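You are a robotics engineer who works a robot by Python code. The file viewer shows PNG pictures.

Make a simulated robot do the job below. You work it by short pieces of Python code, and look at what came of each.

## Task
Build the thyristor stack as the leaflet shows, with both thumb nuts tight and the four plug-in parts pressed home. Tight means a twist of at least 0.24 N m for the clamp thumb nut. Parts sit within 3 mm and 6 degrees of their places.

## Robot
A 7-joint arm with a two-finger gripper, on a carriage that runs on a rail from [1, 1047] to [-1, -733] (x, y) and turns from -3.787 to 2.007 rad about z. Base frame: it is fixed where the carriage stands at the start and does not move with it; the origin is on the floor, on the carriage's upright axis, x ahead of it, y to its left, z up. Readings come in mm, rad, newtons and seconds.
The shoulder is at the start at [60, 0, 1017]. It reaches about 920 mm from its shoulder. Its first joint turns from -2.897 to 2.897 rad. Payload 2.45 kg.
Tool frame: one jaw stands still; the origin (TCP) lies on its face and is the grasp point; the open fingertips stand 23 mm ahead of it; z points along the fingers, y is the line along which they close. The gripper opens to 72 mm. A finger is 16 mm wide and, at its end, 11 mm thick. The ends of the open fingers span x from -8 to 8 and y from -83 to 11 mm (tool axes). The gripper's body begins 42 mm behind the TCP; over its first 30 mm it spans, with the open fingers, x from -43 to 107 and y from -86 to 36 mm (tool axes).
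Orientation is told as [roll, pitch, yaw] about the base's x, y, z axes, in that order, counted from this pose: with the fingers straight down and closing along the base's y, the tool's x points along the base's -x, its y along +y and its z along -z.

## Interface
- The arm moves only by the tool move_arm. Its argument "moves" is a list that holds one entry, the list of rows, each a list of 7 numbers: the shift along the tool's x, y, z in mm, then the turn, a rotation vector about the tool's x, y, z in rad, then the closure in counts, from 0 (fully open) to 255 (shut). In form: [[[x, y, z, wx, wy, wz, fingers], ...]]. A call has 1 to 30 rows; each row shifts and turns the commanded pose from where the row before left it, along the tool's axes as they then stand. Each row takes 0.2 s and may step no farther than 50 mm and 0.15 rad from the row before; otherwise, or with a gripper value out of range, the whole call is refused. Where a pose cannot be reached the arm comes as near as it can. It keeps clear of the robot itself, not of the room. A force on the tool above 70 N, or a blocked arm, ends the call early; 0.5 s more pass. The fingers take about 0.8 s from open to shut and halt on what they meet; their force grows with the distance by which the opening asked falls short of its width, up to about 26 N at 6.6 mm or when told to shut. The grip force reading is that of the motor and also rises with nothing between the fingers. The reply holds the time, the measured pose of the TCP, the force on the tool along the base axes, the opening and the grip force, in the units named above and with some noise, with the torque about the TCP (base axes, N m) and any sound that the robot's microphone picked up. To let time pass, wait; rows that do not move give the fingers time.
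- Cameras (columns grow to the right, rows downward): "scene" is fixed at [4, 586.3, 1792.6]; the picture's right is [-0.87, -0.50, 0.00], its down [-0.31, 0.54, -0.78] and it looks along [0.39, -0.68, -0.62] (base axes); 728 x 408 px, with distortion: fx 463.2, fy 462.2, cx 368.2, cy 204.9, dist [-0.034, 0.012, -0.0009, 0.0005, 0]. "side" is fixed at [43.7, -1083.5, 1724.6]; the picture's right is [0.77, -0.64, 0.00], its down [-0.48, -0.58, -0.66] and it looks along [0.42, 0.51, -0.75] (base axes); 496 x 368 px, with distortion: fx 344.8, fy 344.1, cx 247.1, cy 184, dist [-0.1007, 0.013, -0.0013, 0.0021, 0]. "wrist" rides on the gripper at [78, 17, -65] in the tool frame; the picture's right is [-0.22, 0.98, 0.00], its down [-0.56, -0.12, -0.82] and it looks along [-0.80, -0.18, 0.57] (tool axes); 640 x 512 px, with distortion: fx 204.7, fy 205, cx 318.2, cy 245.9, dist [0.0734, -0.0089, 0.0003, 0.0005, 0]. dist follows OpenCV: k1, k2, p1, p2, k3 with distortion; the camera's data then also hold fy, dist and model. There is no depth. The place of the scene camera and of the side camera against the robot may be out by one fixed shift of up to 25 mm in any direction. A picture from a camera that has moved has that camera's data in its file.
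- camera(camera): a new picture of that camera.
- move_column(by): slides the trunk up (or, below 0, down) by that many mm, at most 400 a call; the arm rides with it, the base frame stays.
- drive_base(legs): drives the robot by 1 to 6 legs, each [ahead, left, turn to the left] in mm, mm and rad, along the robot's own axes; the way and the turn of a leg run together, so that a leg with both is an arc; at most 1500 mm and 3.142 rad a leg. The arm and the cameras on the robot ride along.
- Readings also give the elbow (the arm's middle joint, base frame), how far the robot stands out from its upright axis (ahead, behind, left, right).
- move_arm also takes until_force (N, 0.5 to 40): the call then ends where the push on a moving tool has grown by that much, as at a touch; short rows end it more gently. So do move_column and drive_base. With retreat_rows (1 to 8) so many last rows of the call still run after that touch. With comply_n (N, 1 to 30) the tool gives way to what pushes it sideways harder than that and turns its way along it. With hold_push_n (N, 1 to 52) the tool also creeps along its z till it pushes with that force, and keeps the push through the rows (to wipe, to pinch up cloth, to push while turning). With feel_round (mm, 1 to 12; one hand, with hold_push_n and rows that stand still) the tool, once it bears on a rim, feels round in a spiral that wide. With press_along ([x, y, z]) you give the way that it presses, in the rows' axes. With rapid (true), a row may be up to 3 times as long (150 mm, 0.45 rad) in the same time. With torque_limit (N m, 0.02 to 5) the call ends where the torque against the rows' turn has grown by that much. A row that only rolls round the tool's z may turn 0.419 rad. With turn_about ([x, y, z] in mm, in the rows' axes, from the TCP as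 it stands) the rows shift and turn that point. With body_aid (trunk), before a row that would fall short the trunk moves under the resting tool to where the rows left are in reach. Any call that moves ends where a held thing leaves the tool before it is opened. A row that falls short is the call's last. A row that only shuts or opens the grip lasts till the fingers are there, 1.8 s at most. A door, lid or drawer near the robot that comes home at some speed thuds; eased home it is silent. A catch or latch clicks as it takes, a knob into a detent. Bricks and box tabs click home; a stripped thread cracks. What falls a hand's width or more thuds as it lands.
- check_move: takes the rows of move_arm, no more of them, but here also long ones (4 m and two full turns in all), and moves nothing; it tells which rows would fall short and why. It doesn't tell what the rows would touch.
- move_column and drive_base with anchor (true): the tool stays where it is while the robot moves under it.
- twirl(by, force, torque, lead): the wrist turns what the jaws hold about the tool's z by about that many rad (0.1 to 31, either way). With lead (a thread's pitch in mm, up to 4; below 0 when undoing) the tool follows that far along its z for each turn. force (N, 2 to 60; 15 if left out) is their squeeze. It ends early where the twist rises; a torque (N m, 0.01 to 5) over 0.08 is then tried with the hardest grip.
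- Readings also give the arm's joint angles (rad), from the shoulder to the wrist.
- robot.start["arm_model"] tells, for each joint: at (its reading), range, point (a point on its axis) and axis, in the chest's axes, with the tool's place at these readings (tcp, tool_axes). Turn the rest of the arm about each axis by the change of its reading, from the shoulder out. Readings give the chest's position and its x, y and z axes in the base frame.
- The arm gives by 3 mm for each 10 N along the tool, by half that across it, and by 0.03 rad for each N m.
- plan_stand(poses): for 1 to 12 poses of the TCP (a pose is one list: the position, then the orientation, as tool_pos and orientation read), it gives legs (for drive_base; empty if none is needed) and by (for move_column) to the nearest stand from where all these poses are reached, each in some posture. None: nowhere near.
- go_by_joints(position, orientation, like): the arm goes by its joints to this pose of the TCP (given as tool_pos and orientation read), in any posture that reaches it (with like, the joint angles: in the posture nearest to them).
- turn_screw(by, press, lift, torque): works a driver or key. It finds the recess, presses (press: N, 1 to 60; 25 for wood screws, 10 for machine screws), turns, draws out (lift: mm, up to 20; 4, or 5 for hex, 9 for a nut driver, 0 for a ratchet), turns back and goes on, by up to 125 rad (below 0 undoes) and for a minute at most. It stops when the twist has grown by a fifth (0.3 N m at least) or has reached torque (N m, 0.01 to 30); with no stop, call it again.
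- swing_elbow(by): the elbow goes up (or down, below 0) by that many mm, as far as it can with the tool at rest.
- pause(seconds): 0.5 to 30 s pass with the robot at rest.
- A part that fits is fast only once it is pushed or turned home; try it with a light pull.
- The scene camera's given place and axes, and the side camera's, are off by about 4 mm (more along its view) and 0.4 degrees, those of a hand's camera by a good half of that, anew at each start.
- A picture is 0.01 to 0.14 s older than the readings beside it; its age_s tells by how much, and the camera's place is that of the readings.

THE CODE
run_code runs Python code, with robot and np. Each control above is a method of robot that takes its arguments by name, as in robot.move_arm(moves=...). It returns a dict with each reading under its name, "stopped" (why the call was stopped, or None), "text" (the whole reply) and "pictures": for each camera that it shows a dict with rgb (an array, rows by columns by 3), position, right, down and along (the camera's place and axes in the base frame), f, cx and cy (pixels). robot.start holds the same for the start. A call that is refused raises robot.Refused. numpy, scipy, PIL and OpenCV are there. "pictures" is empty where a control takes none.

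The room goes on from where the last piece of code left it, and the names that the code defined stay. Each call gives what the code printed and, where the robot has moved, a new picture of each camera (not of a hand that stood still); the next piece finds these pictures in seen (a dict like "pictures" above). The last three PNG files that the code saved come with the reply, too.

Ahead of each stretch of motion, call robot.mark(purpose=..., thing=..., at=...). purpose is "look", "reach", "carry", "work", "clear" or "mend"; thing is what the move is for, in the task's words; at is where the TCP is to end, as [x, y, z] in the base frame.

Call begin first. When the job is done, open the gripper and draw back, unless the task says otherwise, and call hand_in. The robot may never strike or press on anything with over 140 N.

Request:
begin()

```text
The code runs in /workdir/runs/start0.
time: 0.0
tool_pos: [292.0, -425.7, 1102.5]
orientation: [0.001, 0.002, 0.0]
contact_force: [0.5, -0.1, -0.4]
torque: [-0.01, -0.02, 0.05]
opening: 71.9
grasp_force: 0.1
joint angles: [1.108, 0.346, 0.052, 1.66, -0.398, 1.342, -1.428]
elbow: [140.4, -154.5, 1389.8]
trunk travel left (down, up): [-500.0, 90.0]
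robot x, y, heading: [1.0, 2.2, -0.002]
stands out: [353.0, 228.0, 1257.0, 943.0]
chest position: [-0.1, 1.4, 1016.4]
chest axes: [[1.0, 0.0, 0.0], [0.0, 1.0, 0.0], [0.0, 0.0, 1.0]]
at 0 s; pictures: scene, wrist, side
```

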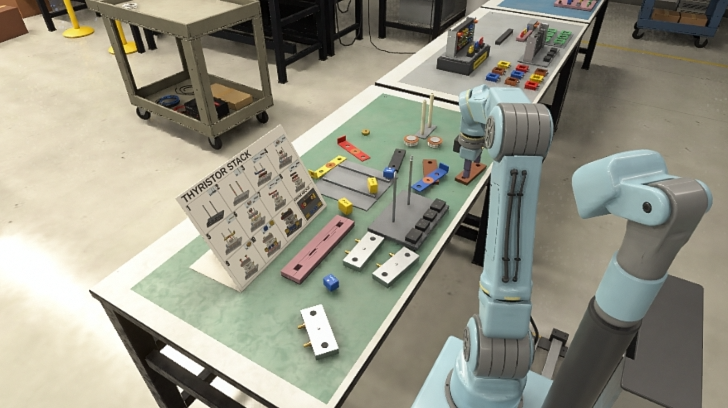

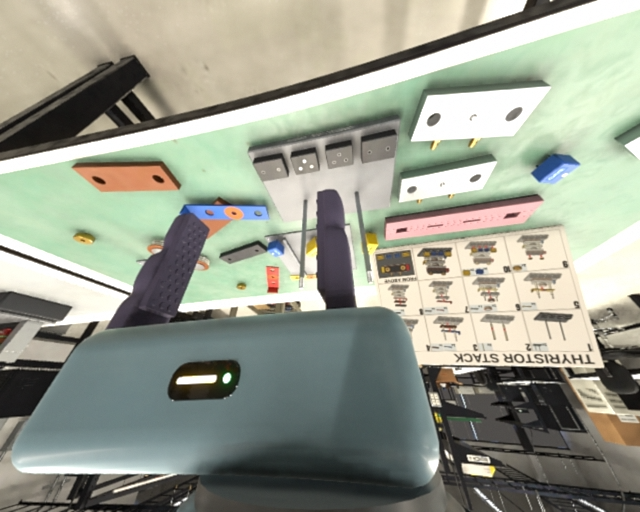

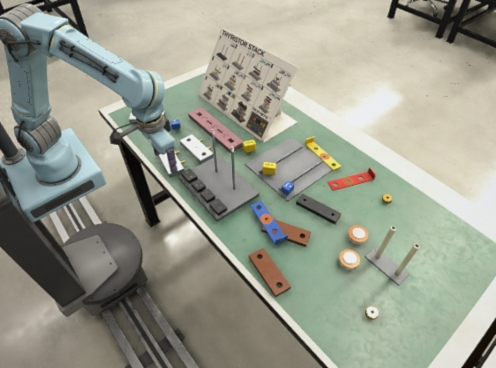

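```python
import numpy as np, cv2
from PIL import Image
print(robot.start.keys())
print(robot.start['text'])
print(robot.start['arm_model'])
P=robot.start['pictures']
for k,v in P.items():
    print(k,{a:(b if a!='rgb' else b.shape) for a,b in v.items()})
def crop(img,box,s,fn,rot=False):
    im=Image.fromarray(img).crop(box); im=im.resize((int(im.width*s),int(im.height*s)),Image.LANCZOS)
    if rot: im=im.rotate(180)
    im.save(fn)
crop(P['scene']['rgb'],(170,110,340,300),6,'a.png')
crop(P['wrist']['rgb'],(360,215,615,380),5,'b.png',True)
crop(P['side']['rgb'],(190,20,310,150),8,'c.png')
```

```text
dict_keys(['stopped', 'text', 'time', 'tool_pos', 'orientation', 'contact_force', 'torque', 'opening', 'grasp_force', 'joint angles', 'elbow', 'trunk travel left (down, up)', 'robot x, y, heading', 'stands out', 'chest position', 'chest axes', 'pictures', 'arm_model'])
time: 0.0
tool_pos: [292.0, -425.7, 1102.5]
orientation: [0.001, 0.002, 0.0]
contact_force: [0.5, -0.1, -0.4]
torque: [-0.01, -0.02, 0.05]
opening: 71.9
grasp_force: 0.1
joint angles: [1.108, 0.346, 0.052, 1.66, -0.398, 1.342, -1.428]
elbow: [140.4, -154.5, 1389.8]
trunk travel left (down, up): [-500.0, 90.0]
robot x, y, heading: [1.0, 2.2, -0.002]
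stands out: [353.0, 228.0, 1257.0, 943.0]
chest position: [-0.1, 1.4, 1016.4]
chest axes: [[1.0, 0.0, 0.0], [0.0, 1.0, 0.0], [0.0, 0.0, 1.0]]
{'at': [1.10846, 0.34523, 0.05271, 1.65894, -0.39759, 1.34268, -1.42855], 'range': [[-2.86234, 2.86234], [-1.46608, 2.05949], [-2.56563, 2.56563], [0.03491, 2.56563], [-2.86234, 2.86234], [-2.86234, 2.86234], [-3.00197, 3.00197]], 'point': [[60.0, 0.0, -168.4], [60.0, 0.0, 0.0], [78.4, -36.9, 114.6], [139.1, -154.2, 369.0], [193.3, -250.2, 360.2], [292.7, -423.8, 267.8], [292.7, -423.8, 197.8]], 'axis': [[0.0, 0.0, -1.0], [0.895, 0.4461, 0.0], [0.151, -0.3029, 0.941], [0.8716, 0.4899, 0.0178], [0.4513, -0.7877, -0.4195], [0.8574, 0.1224, -0.4999], [0.0004, -0.0001, -1.0]], 'slides': [False, False, False, False, False, False, False], 'tcp': [292.8, -423.8, 86.2], 'tool_axes': [[-1.0, 0.0004, -0.0004], [0.0004, 1.0, -0.0001], [0.0004, -0.0001, -1.0]]}
scene {'position': array([   4. ,  586.3, 1792.6]), 'right': array([-0.8655, -0.5009,  0.    ]), 'down': array([-0.313 ,  0.5407, -0.7808]), 'along': array([ 0.3911, -0.6758, -0.6248]), 'f': 463.2, 'cx': 368.2, 'cy': 204.9, 'fy': 462.2, 'dist': array([-0.034 ,  0.012 , -0.0009,  0.0005,  0.    ]), 'model': 'radial', 'age_s': 0.075, 'rgb': (408, 728, 3)}
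wrist {'position': array([ 214.2, -406.1, 1168.6]), 'right': array([2.197e-01, 9.755e-01, 8.000e-04]), 'down': array([ 0.5589, -0.1266,  0.8195]), 'along': array([ 0.7996, -0.1795, -0.5731]), 'f': 204.7, 'cx': 318.2, 'cy': 245.9, 'fy': 205.0, 'dist': array([ 0.0734, -0.0089,  0.0003,  0.0005,  0.    ]), 'model': 'radial', 'age_s': 0.027, 'rgb': (512, 640, 3)}
side {'position': array([   43.7, -1083.5,  1724.6]), 'right': array([ 0.7713, -0.6365,  0.    ]), 'down': array([-0.4772, -0.5782, -0.6618]), 'along': array([ 0.4213,  0.5104, -0.7497]), 'f': 344.8, 'cx': 247.1, 'cy': 184.0, 'fy': 344.1, 'dist': array([-0.1007,  0.013 , -0.0013,  0.0021,  0.    ]), 'model': 'radial', 'age_s': 0.111, 'rgb': (368, 496, 3)}
at 0 s; pictures: a.png, b.png, c.png
```

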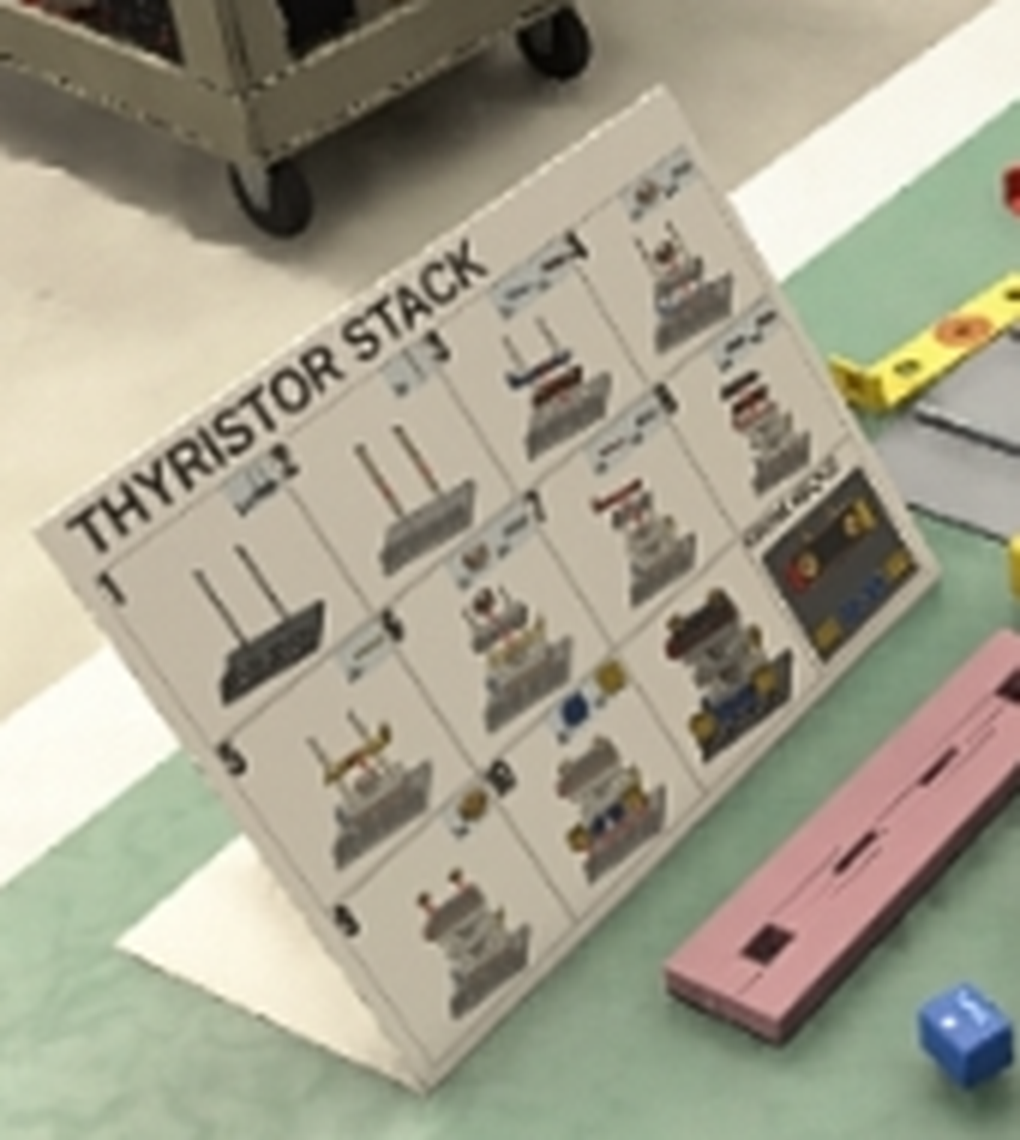

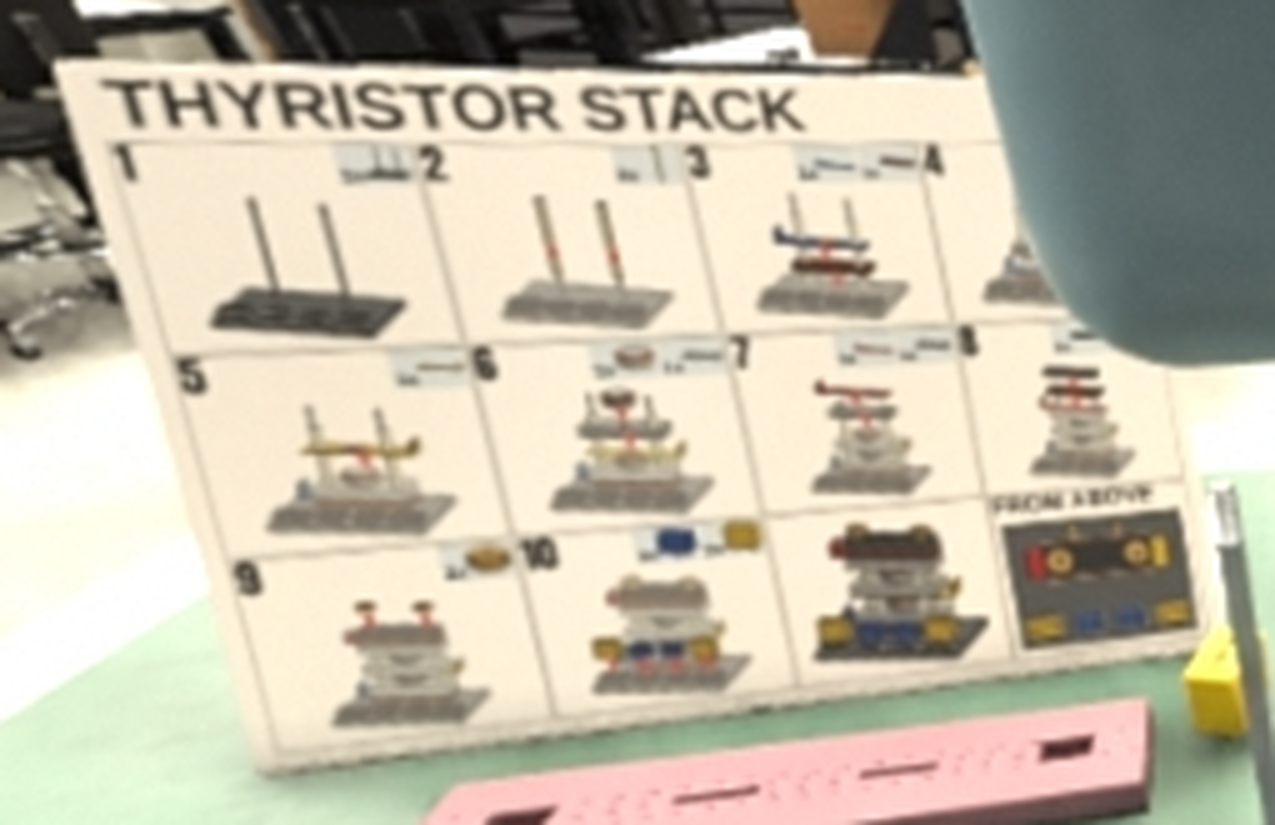

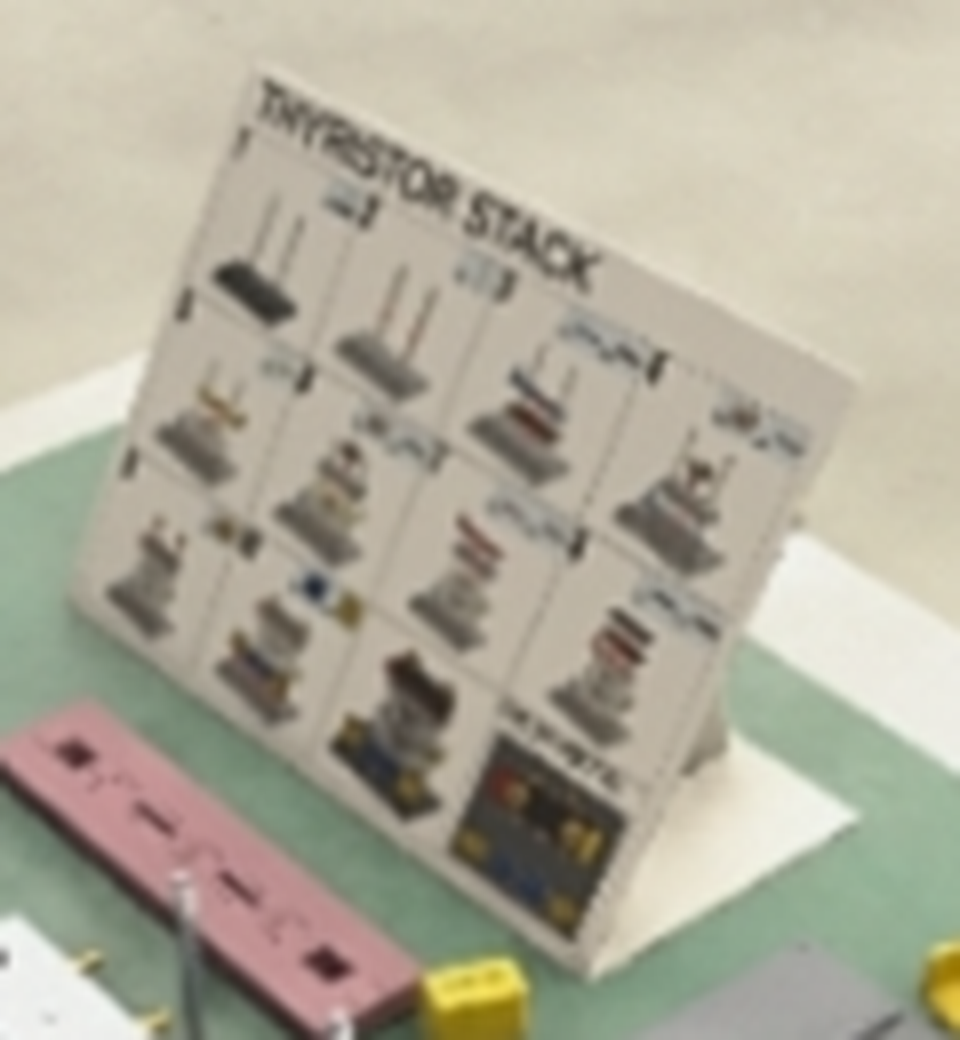

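```python
def grab(cam,n=8):
    acc=None
    for i in range(n):
        p=robot.camera(camera=cam)['pictures'][cam]
        a=p['rgb'].astype(np.float32)
        acc=a if acc is None else acc+a
    p=dict(p); p['rgb']=np.clip(acc/n,0,255).round().astype(np.uint8)
    return p
S0=grab('scene'); D0=grab('side'); W0=grab('wrist')
crop(S0['rgb'],(270,80,500,370),5,'a.png')
crop(D0['rgb'],(140,90,440,330),5,'b.png')
crop(W0['rgb'],(50,60,640,320),3,'c.png',True)
```

```text
at 0 s; pictures: a.png, b.png, c.png
```

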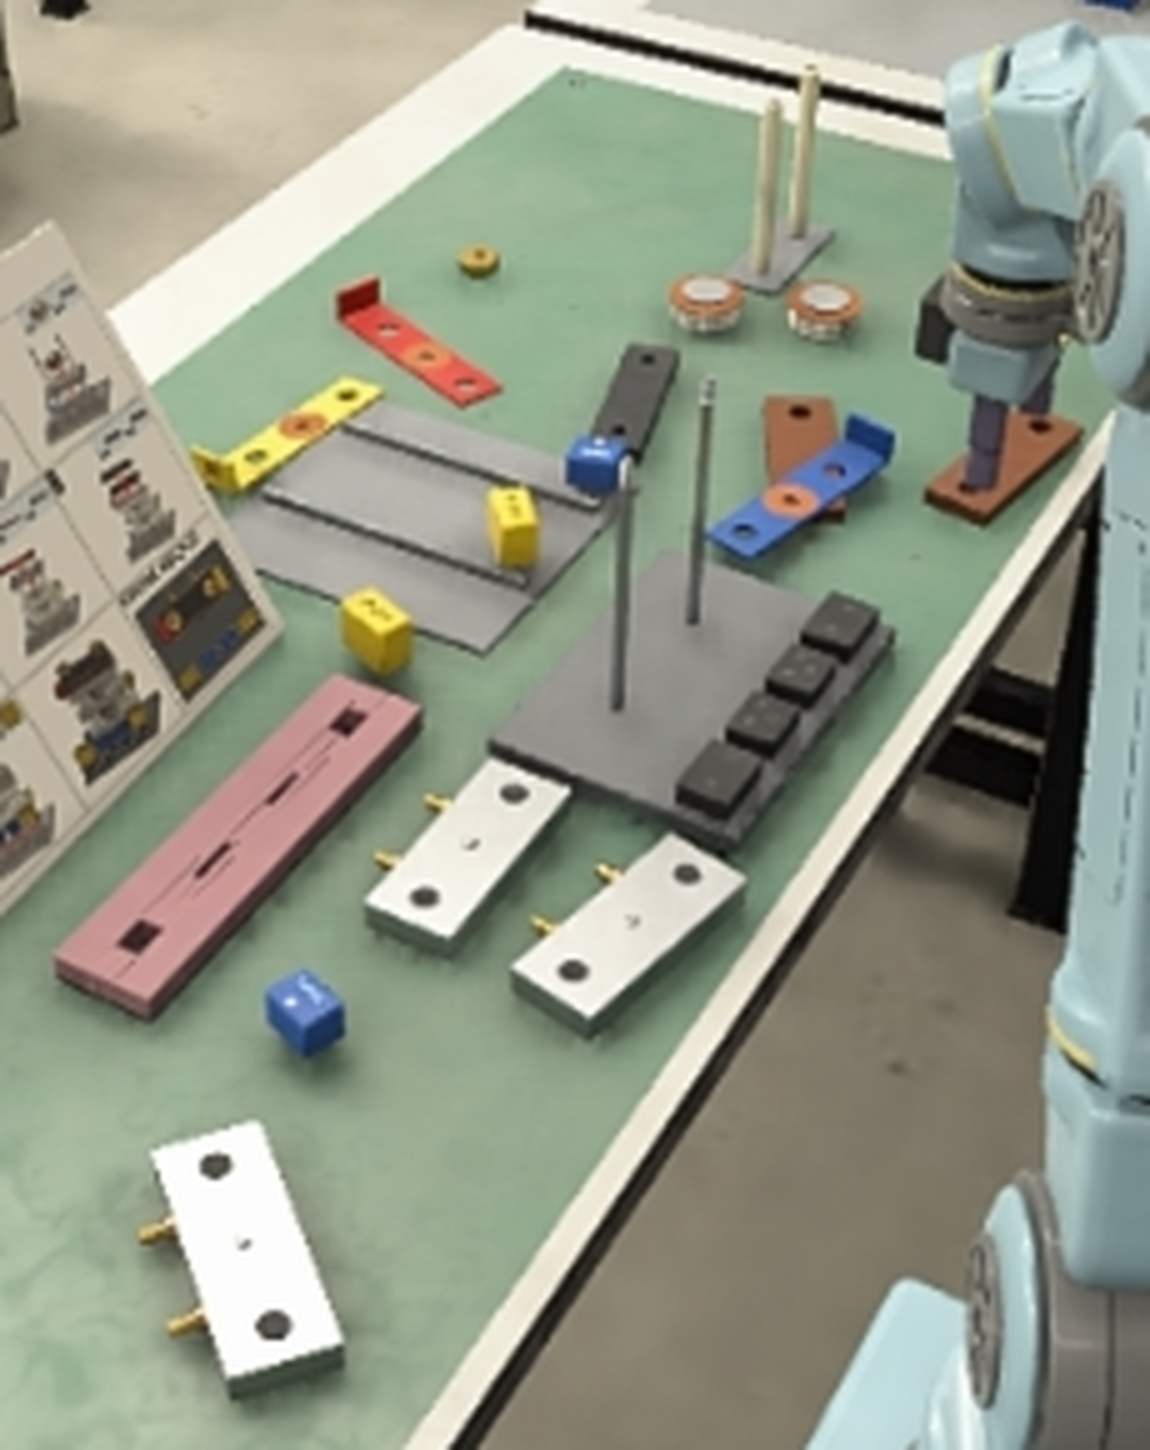

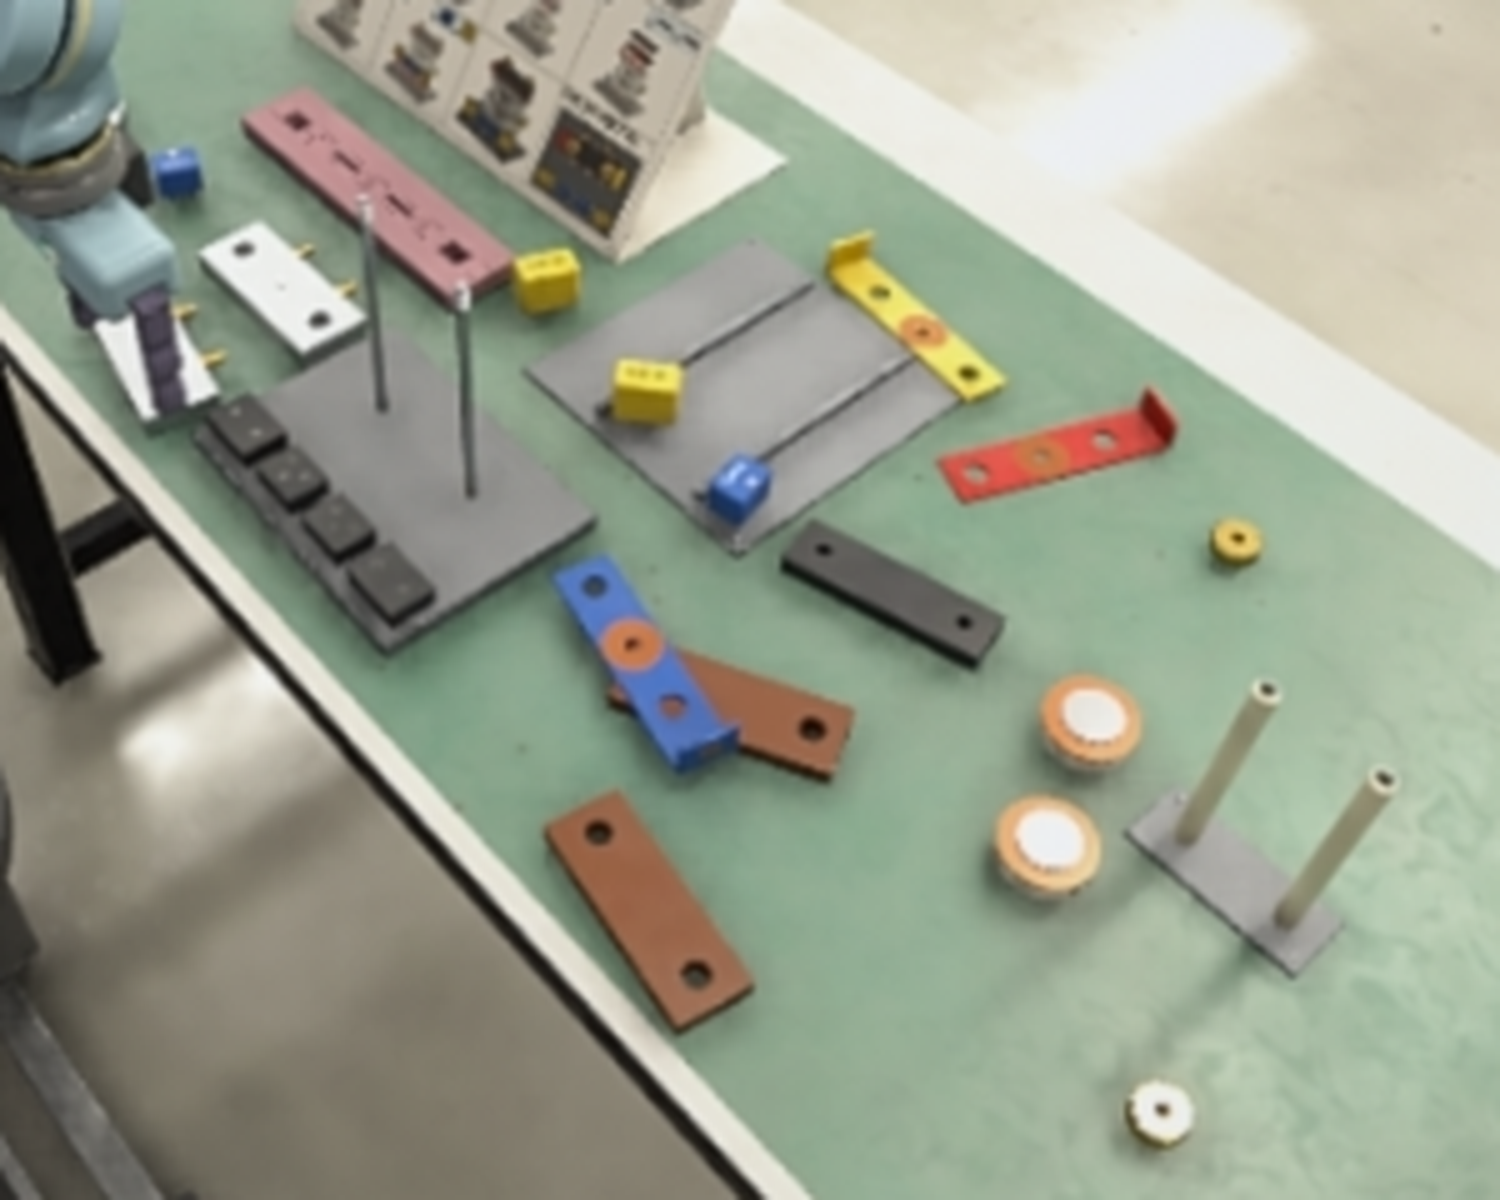

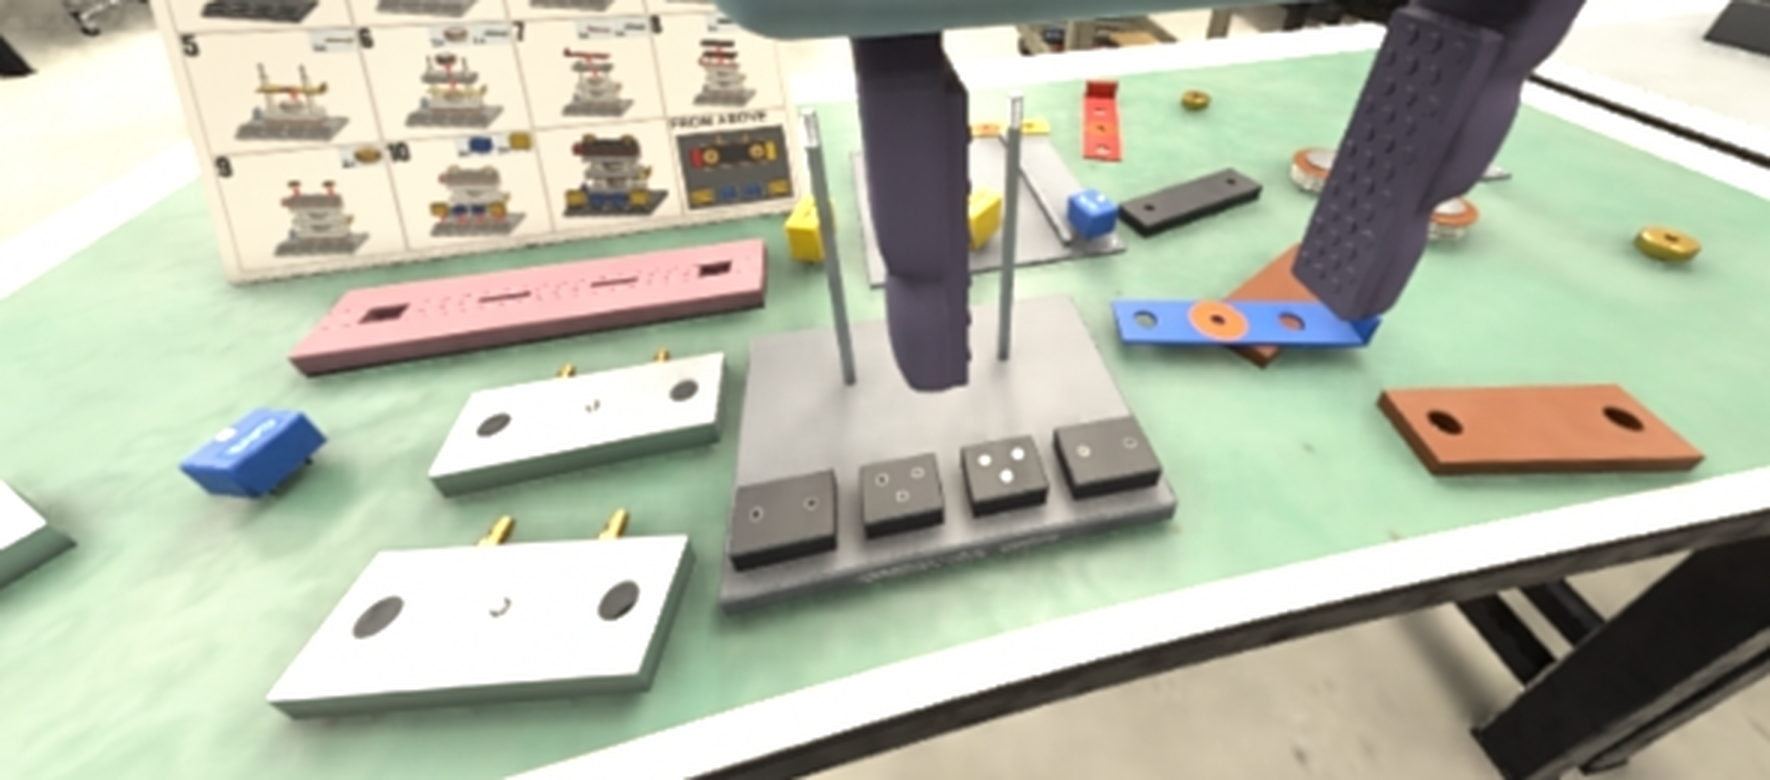

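```python
from scipy.spatial.transform import Rotation as Rot
from scipy.optimize import least_squares
def KD(p):
    return np.array([[p['f'],0,p['cx']],[0,p.get('fy',p['f']),p['cy']],[0,0,1.]]),np.array(p['dist'],float)
def Rc(p):
    M=np.array([p['right'],p['down'],p['along']],float)
    u,s,vt=np.linalg.svd(M); return u@vt
def proj(p,X):
    X=np.atleast_2d(np.array(X,float)); K,d=KD(p)
    c=(X-p['position'])@Rc(p).T
    x=c[:,0]/c[:,2]; y=c[:,1]/c[:,2]; r2=x*x+y*y
    k=1+d[0]*r2+d[1]*r2**2+d[4]*r2**3
    xd=x*k+2*d[2]*x*y+d[3]*(r2+2*x*x); yd=y*k+d[2]*(r2+2*y*y)+2*d[3]*x*y
    return np.stack([K[0,0]*xd+K[0,2],K[1,1]*yd+K[1,2]],1)
def ray(p,uv):
    K,d=KD(p)
    xd=(uv[0]-K[0,2])/K[0,0]; yd=(uv[1]-K[1,2])/K[1,1]; x,y=xd,yd
    for i in range(40):
        r2=x*x+y*y; k=1+d[0]*r2+d[1]*r2**2+d[4]*r2**3
        x,y=(xd-2*d[2]*x*y-d[3]*(r2+2*x*x))/k,(yd-d[2]*(r2+2*y*y)-2*d[3]*x*y)/k
    v=Rc(p).T@np.array([x,y,1.]); return v/np.linalg.norm(v)
def onz(p,uv,z):
    v=ray(p,uv); o=np.array(p['position'],float); return o+v*(z-o[2])/v[2]
def tri(obs):
    A=np.zeros((3,3)); b=np.zeros(3)
    for p,uv in obs:
        v=ray(p,uv); M=np.eye(3)-np.outer(v,v); A+=M; b+=M@p['position']
    X=np.linalg.solve(A,b)
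    return X,[round(float(np.linalg.norm(proj(p,X)[0]-uv)),2) for p,uv in obs]
np.set_printoptions(precision=2,suppress=True,linewidth=160)
s=lambda x,y:(270+x/5-.5,80+y/5-.5)
d=lambda x,y:(140+x/5-.5,90+y/5-.5)
w=lambda x,y:(640-x/3-.5,320-y/3-.5)
pts={
'rodL_base':[s(617,708),d(382,408),w(850,383)],
'rodR_base':[s(693,622),d(471,494),w(1003,358)],
'rodL_top':[s(627,458),d(363,196),w(810,112)],
'rodR_top':[s(709,378),d(463,286),w(1016,96)],
'cool2_hL':[s(426,897),d(243,248),w(493,424)],
'cool2_hR':[s(514,793),d(319,319),w(683,390)],
'blue_h1':[s(743,531),d(594,585),w(1145,320)],
'blue_c':[s(790,499),d(632,644),w(1217,319)],
'blue_h2':[s(834,470),d(673,706),w(1292,321)],
'brown1_h1':[s(968,487),d(598,832),w(1444,421)],
'brown1_h2':[s(1039,426),d(697,974),w(1622,418)],
'black_h1':[s(619,430),d(823,549),w(1149,207)],
'black_h2':[s(647,359),d(964,621),w(1231,182)],
'nut_far':[s(479,256),d(1237,538),w(1195,96)],
'red_h1':[s(465,384),d(976,472),w(1103,148)],
'red_h2':[s(388,330),d(1104,439),w(1100,112)],
'foam1':[s(140,936),d(297,121),w(384,313)],
'foam2':[s(348,720),d(455,252),w(714,269)],
'base_BR':[s(668,548),d(596,518),w(1072,297)],
}
for k,(a,b,c) in pts.items():
    X,e=tri([(S0,a),(D0,b)]); X2,e2=tri([(S0,a),(D0,b),(W0,c)])
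    print(k,X,e,'| wrist err',proj(W0,X)[0]-c,X2)
```

```text
rodL_base [ 479.77 -385.38  866.08] [0.38, 0.34] | wrist err [ 4.35 -1.17] [ 480.05 -389.03  866.08]
rodR_base [ 478.08 -485.91  865.74] [0.62, 0.6] | wrist err [ 2.66 -1.  ] [ 477.92 -488.28  866.54]
rodL_top [ 480.61 -385.3  1052.3 ] [0.53, 0.5] | wrist err [7.62 1.93] [ 480.63 -389.94 1050.79]
rodR_top [ 478.64 -486.73 1050.47] [0.58, 0.6] | wrist err [2.91 1.28] [ 478.17 -488.66 1049.82]
cool2_hL [ 495.53 -185.79  868.6 ] [0.48, 0.35] | wrist err [ 9.08 -2.26] [ 497.56 -190.3   866.5 ]
cool2_hR [ 495.98 -285.7   867.52] [0.48, 0.39] | wrist err [ 5.97 -1.75] [ 497.13 -289.9   866.68]
blue_h1 [ 492.66 -593.5   864.16] [0.38, 0.41] | wrist err [ 2.02 -0.55] [ 492.12 -595.1   865.12]
blue_c [ 480.45 -643.17  864.56] [0.39, 0.44] | wrist err [ 0.87 -1.25] [ 480.47 -643.87  865.81]
blue_h2 [ 469.16 -692.38  863.55] [0.49, 0.58] | wrist err [ 0.83 -1.23] [ 469.16 -692.95  864.83]
brown1_h1 [ 381.39 -726.36  858.75] [0.35, 0.43] | wrist err [ 0.17 -2.83] [ 382.12 -726.85  860.48]
brown1_h2 [ 365.18 -825.98  858.21] [0.46, 0.61] | wrist err [-1.03 -2.68] [ 366.16 -826.06  859.45]
black_h1 [ 625.16 -664.31  861.9 ] [0.65, 0.73] | wrist err [ 1.18 -0.46] [ 624.63 -665.37  862.79]
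black_h2 [ 651.94 -761.02  861.3 ] [0.62, 0.76] | wrist err [1.06 0.37] [ 651.21 -761.89  861.28]
nut_far [ 840.78 -832.45  861.78] [0.74, 0.92] | wrist err [0.42 0.49] [ 840.51 -833.05  861.12]
red_h1 [ 762.26 -677.97  849.74] [0.63, 0.7] | wrist err [1.84 0.15] [ 761.19 -680.1   850.01]
red_h2 [ 854.21 -715.22  849.89] [0.75, 0.85] | wrist err [1.11 1.03] [ 853.65 -716.82  848.47]
foam1 [615.33 -81.44 868.56] [0.4, 0.27] | wrist err [ 8.7  -0.59] [617.87 -85.55 865.49]
foam2 [ 615.6  -291.46  868.19] [0.49, 0.4] | wrist err [4.44 0.09] [ 616.32 -295.35  866.7 ]
base_BR [ 529.28 -552.3   863.31] [0.6, 0.62] | wrist err [2.66 0.19] [ 528.42 -554.64  863.64]
at 0 s; pictures: none, as the robot has not moved
```

```python
def Rtool(o):
    return Rot.from_euler('xyz',o).as_matrix()@np.diag([-1.,1,-1])
st=robot.start
Rt=Rtool(st['orientation']); tp=np.array(st['tool_pos'])
def overlay(p,box,sc,segs,fn=None,rot=False,shift=np.zeros(3),pts=None):
    im=np.array(Image.fromarray(p['rgb']).crop(box).resize((int((box[2]-box[0])*sc),int((box[3]-box[1])*sc)),Image.LANCZOS)).copy()
    for sg in segs:
        col=(255,0,0)
        if len(sg)==3: a,b,col=sg
        else: a,b=sg
        X=np.linspace(np.array(a,float),np.array(b,float),12)+shift
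        uv=(proj(p,X)+.5-np.array(box[:2]))*sc-.5
        cv2.polylines(im,[np.round(uv*16).astype(np.int32)],False,col,1,cv2.LINE_AA,4)
    if pts is not None:
        for uv in (proj(p,np.array(pts)+shift)+.5-np.array(box[:2]))*sc-.5:
            cv2.drawMarker(im,(int(round(uv[0])),int(round(uv[1]))),(255,0,255),cv2.MARKER_CROSS,9,1)
    if rot: im=im[::-1,::-1]
    if fn: Image.fromarray(im).save(fn)
    return im
def boxsegs(lo,hi,R=np.eye(3),t=np.zeros(3),col=(255,0,0)):
    import itertools
    c=[np.array(v) for v in itertools.product(*zip(lo,hi))]
    out=[]
    for i in range(8):
        for j in range(i+1,8):
            if bin(i^j).count('1')==1: out.append((R@c[i]+t,R@c[j]+t,col))
    return out
sg=boxsegs((-43,-86,-72),(107,36,-42),Rt,tp)+boxsegs((-8,0,-42),(8,11,23),Rt,tp,(0,255,0))+boxsegs((-8,-83,-42),(8,-72,23),Rt,tp,(0,255,0))
a=overlay(S0,(430,70,530,190),8,sg,shift=np.array([0,10,0])); b=overlay(D0,(110,70,210,190),8,sg,shift=np.array([0,10,0]))
Image.fromarray(np.hstack([a,b])).save('a.png')
a=overlay(S0,(430,70,530,190),8,[]); b=overlay(D0,(110,70,210,190),8,[])
Image.fromarray(np.hstack([a,b])).save('b.png')
sg=boxsegs((-43,-86,-72),(30,36,-42),Rt,tp)+boxsegs((-8,0,-42),(8,11,23),Rt,tp,(0,255,0))+boxsegs((-8,-83,-42),(8,-72,23),Rt,tp,(0,255,0))
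overlay(W0,(0,0,640,512),2.2,sg,'c.png')
```

```text
at 0 s; pictures: a.png, b.png, c.png
```

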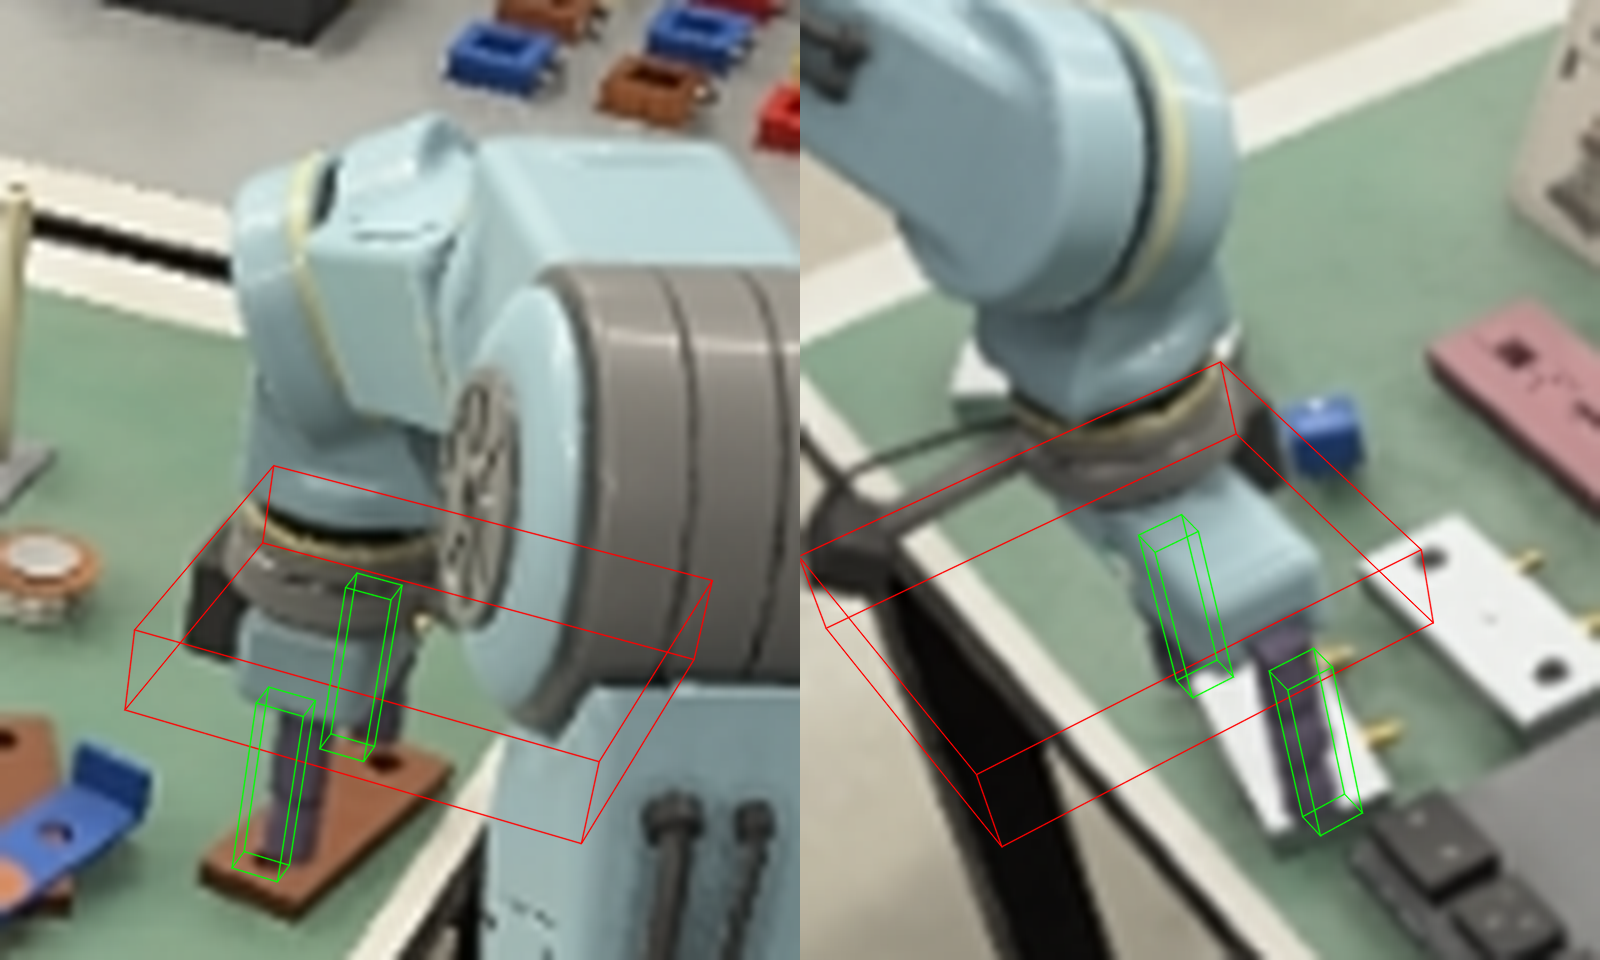

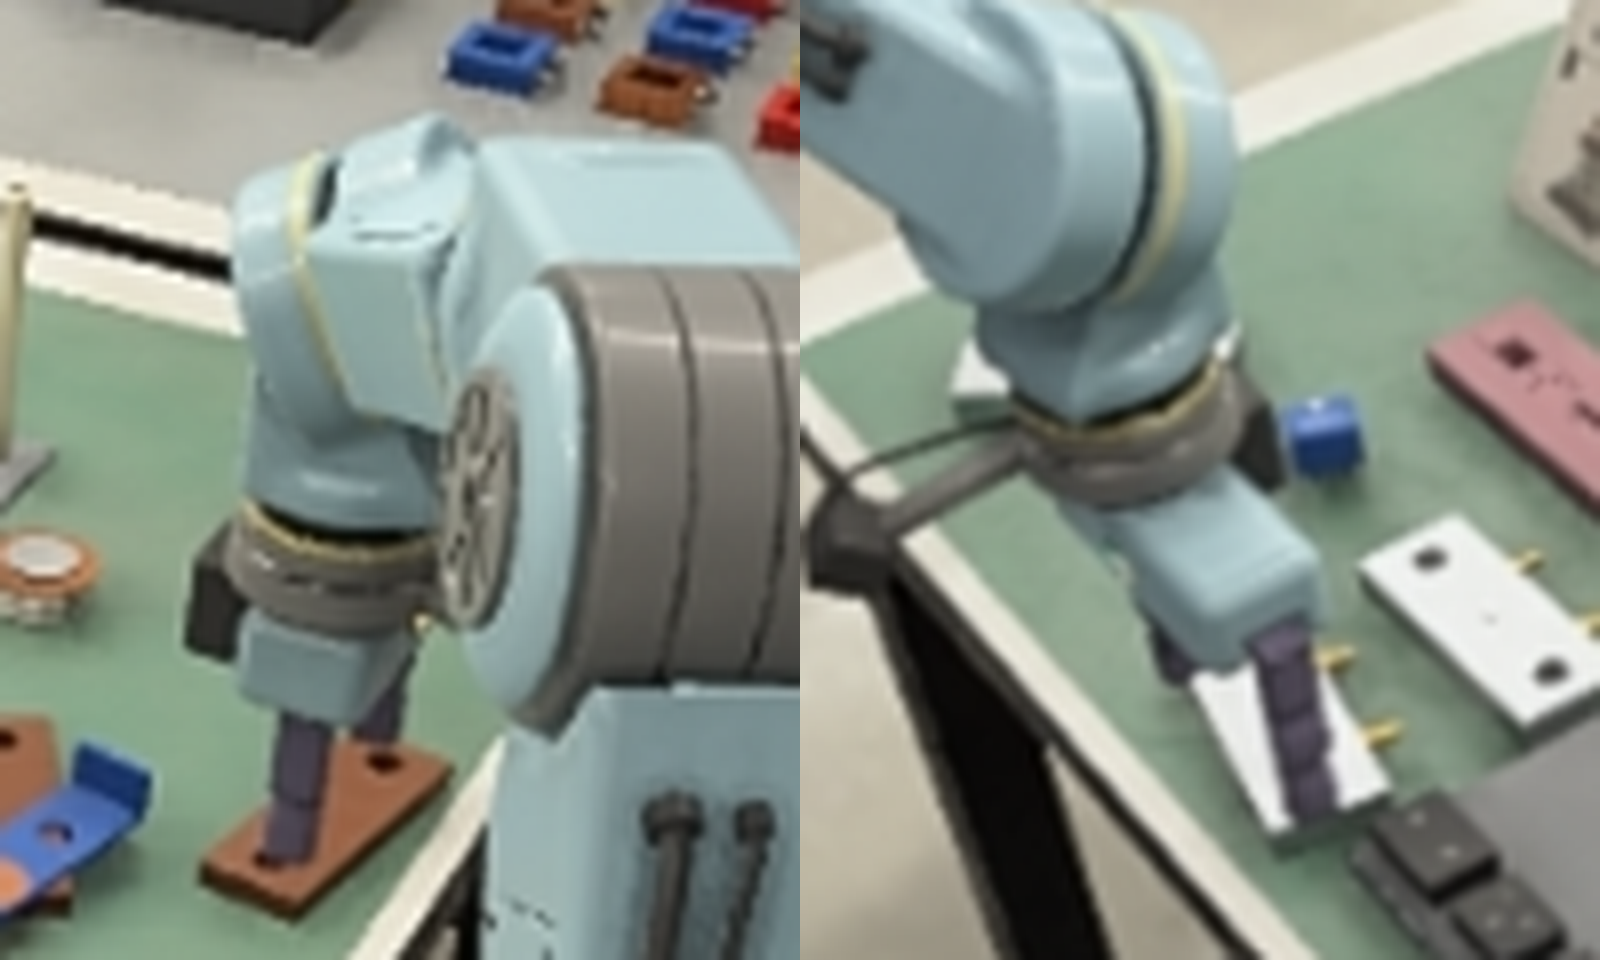

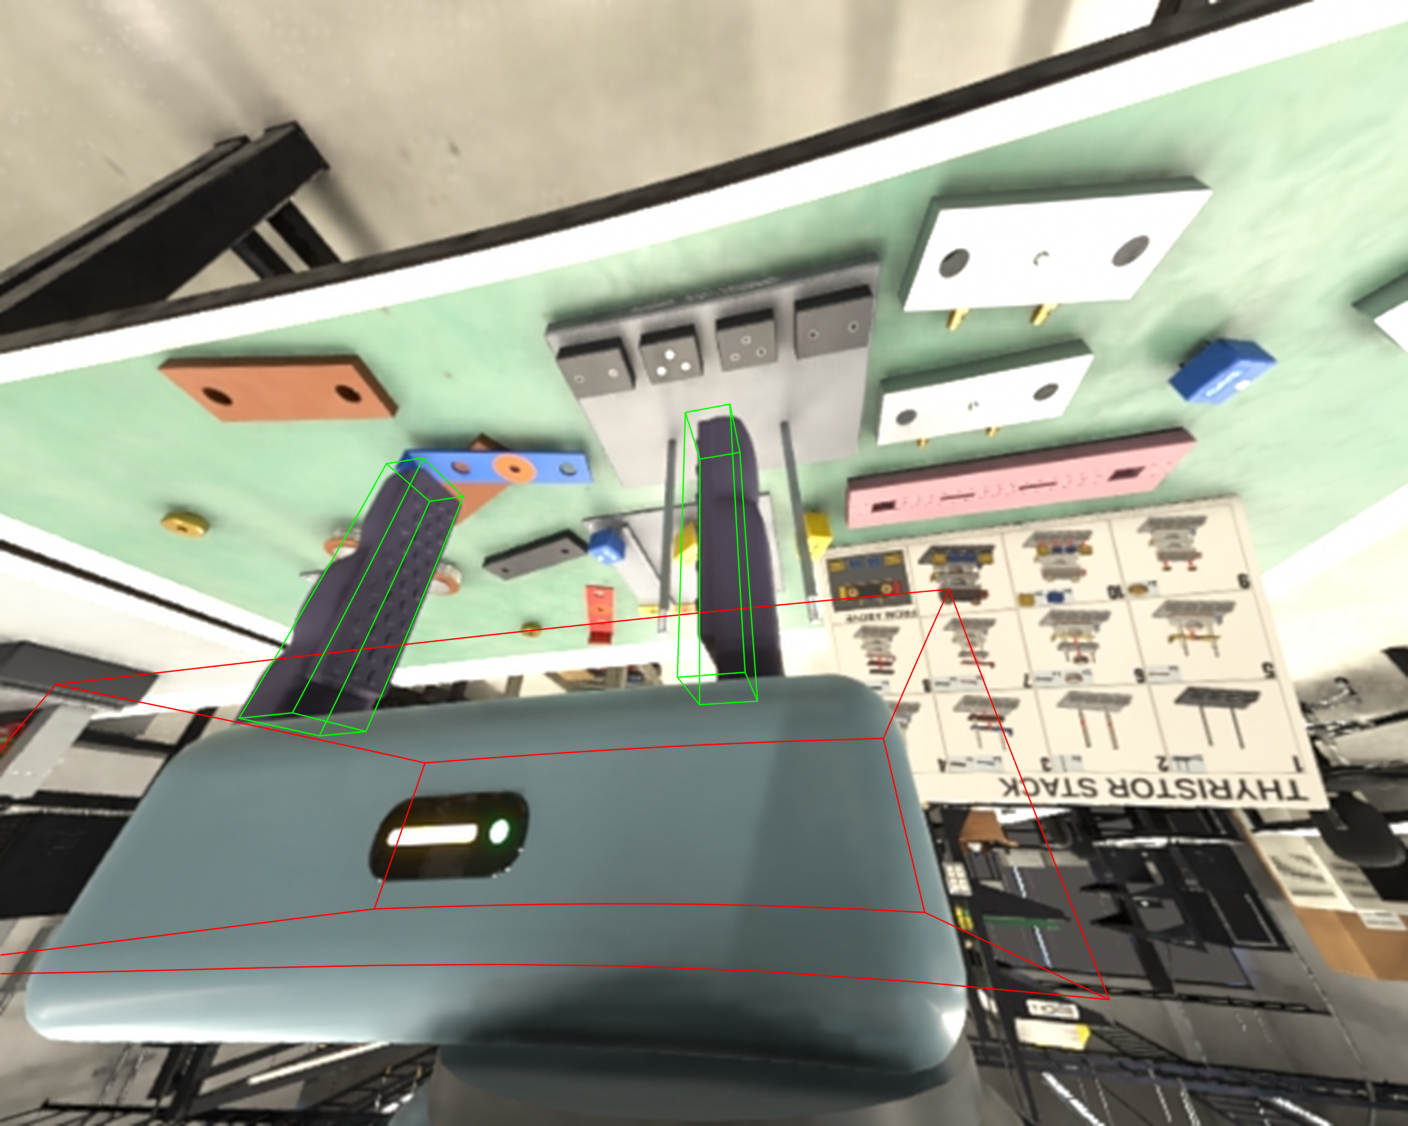

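```python
s6=lambda x,y:(170+x/6-.5,110+y/6-.5)
d8=lambda x,y:(190+x/8-.5,20+y/8-.5)
pts2={
'leafTL':[s6(33,522),d8(258,62)],
'leafTR':[s6(660,85),d8(862,380)],
'leafBL':[s6(428,1096),d8(68,600)],
'leafBR':[s6(940,575),d8(590,980)],
'yel_h1':[s(257,457),d(879,292)],
'yel_c':[s(302,426),d(923,332)],
'yel_h2':[s(346,396),d(968,372)],
'sl1_top':[s(772,101),d(1266,689)],
'sl2_top':[s(811,67),d(1383,778)],
'sl1_bot':[s(761,270),d(1188,838)],
'sl2_bot':[s(798,236),d(1290,918)],
'thy1':[s(707,290),d(1093,716)],
'thy2':[s(826,296),d(1050,841)],
'brown2_h2':[s(800,412),d(813,728)],
'capA':[s(376,606),d(547,262)],
'capB':[s(512,502),d(648,372)],
'bluA':[s(305,997),d(176,158)],
'bluB':[s(597,448),d(741,473)],
'sock1':[s(719,771),d(247,421)],
'sock2':[s(762,714),d(292,472)],
'sock3':[s(801,667),d(338,520)],
'sock4':[s(840,615),d(391,577)],
}
for k,(a,b) in pts2.items():
    X,e=tri([(S0,a),(D0,b)]); print(k,X,e)
print('cool1',onz(S0,s(573,970),868),onz(S0,s(687,874),868))
print('cool3',onz(S0,s(215,1166),868),onz(S0,s(273,1325),868))
print('nut near',onz(D0,d(1162,1109),861))
def ortho(p,z,xr,yr,res=1.0,shift=np.zeros(3),interp=cv2.INTER_CUBIC):
    xs=np.arange(xr[1],xr[0],-res); ys=np.arange(yr[1],yr[0],-res)
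    Xg,Yg=np.meshgrid(xs,ys,indexing='ij')
    Pw=np.stack([Xg.ravel(),Yg.ravel(),np.full(Xg.size,z,float)],1)+shift
    uv=proj(p,Pw).astype(np.float32)
    c=(Pw-p['position'])@Rc(p).T
    bad=(c[:,2]<=0)|((c[:,0]**2+c[:,1]**2)>5*c[:,2]**2)
    uv[bad]=-50
    return cv2.remap(p['rgb'],uv[:,0].reshape(Xg.shape),uv[:,1].reshape(Xg.shape),interp)
Image.fromarray(np.vstack([ortho(S0,856,(300,950),(-1150,150),1),ortho(D0,856,(300,950),(-1150,150),1)])).save('a.png')
```

```text
leafTL [ 849.79   57.65 1114.23] [0.39, 0.23]
leafTR [ 863.61 -360.14 1110.35] [0.49, 0.44]
leafBL [700.9   56.51 852.05] [0.71, 0.43]
leafBR [ 714.49 -364.18  850.24] [0.83, 0.71]
yel_h1 [ 839.28 -515.15  854.07] [0.82, 0.79]
yel_c [ 833.39 -564.66  853.71] [0.69, 0.7]
yel_h2 [ 826.74 -613.42  854.53] [0.69, 0.72]
sl1_top [ 642.52 -942.31  998.94] [0.45, 0.68]
sl2_top [  641.73 -1012.98   999.41] [0.62, 1.0]
sl1_bot [ 642.24 -945.44  849.26] [0.61, 0.86]
sl2_bot [  642.59 -1015.34   848.59] [1.15, 1.7]
thy1 [ 651.08 -861.05  870.82] [0.64, 0.84]
thy2 [ 566.44 -898.77  870.77] [0.52, 0.72]
brown2_h2 [ 523.74 -755.33  859.14] [0.72, 0.88]
capA [ 642.19 -367.03  894.83] [0.46, 0.4]
capB [ 619.76 -500.35  900.52] [0.38, 0.37]
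bluA [504.38 -78.27 884.34] [0.7, 0.47]
bluB [ 610.14 -599.9   889.77] [0.84, 0.91]
sock1 [ 394.45 -349.37  881.08] [0.51, 0.44]
sock2 [ 392.84 -407.19  881.9 ] [0.17, 0.15]
sock3 [ 391.68 -460.11  881.81] [0.42, 0.41]
sock4 [ 390.76 -519.07  882.38] [0.25, 0.26]
cool1 [ 396.99 -178.35  868.  ] [ 376.38 -275.02  868.  ]
cool3 [487.54  26.52 868.  ] [410.64  88.53 868.  ]
nut near [  497.32 -1036.92   861.  ]
at 0 s; pictures: a.png
```

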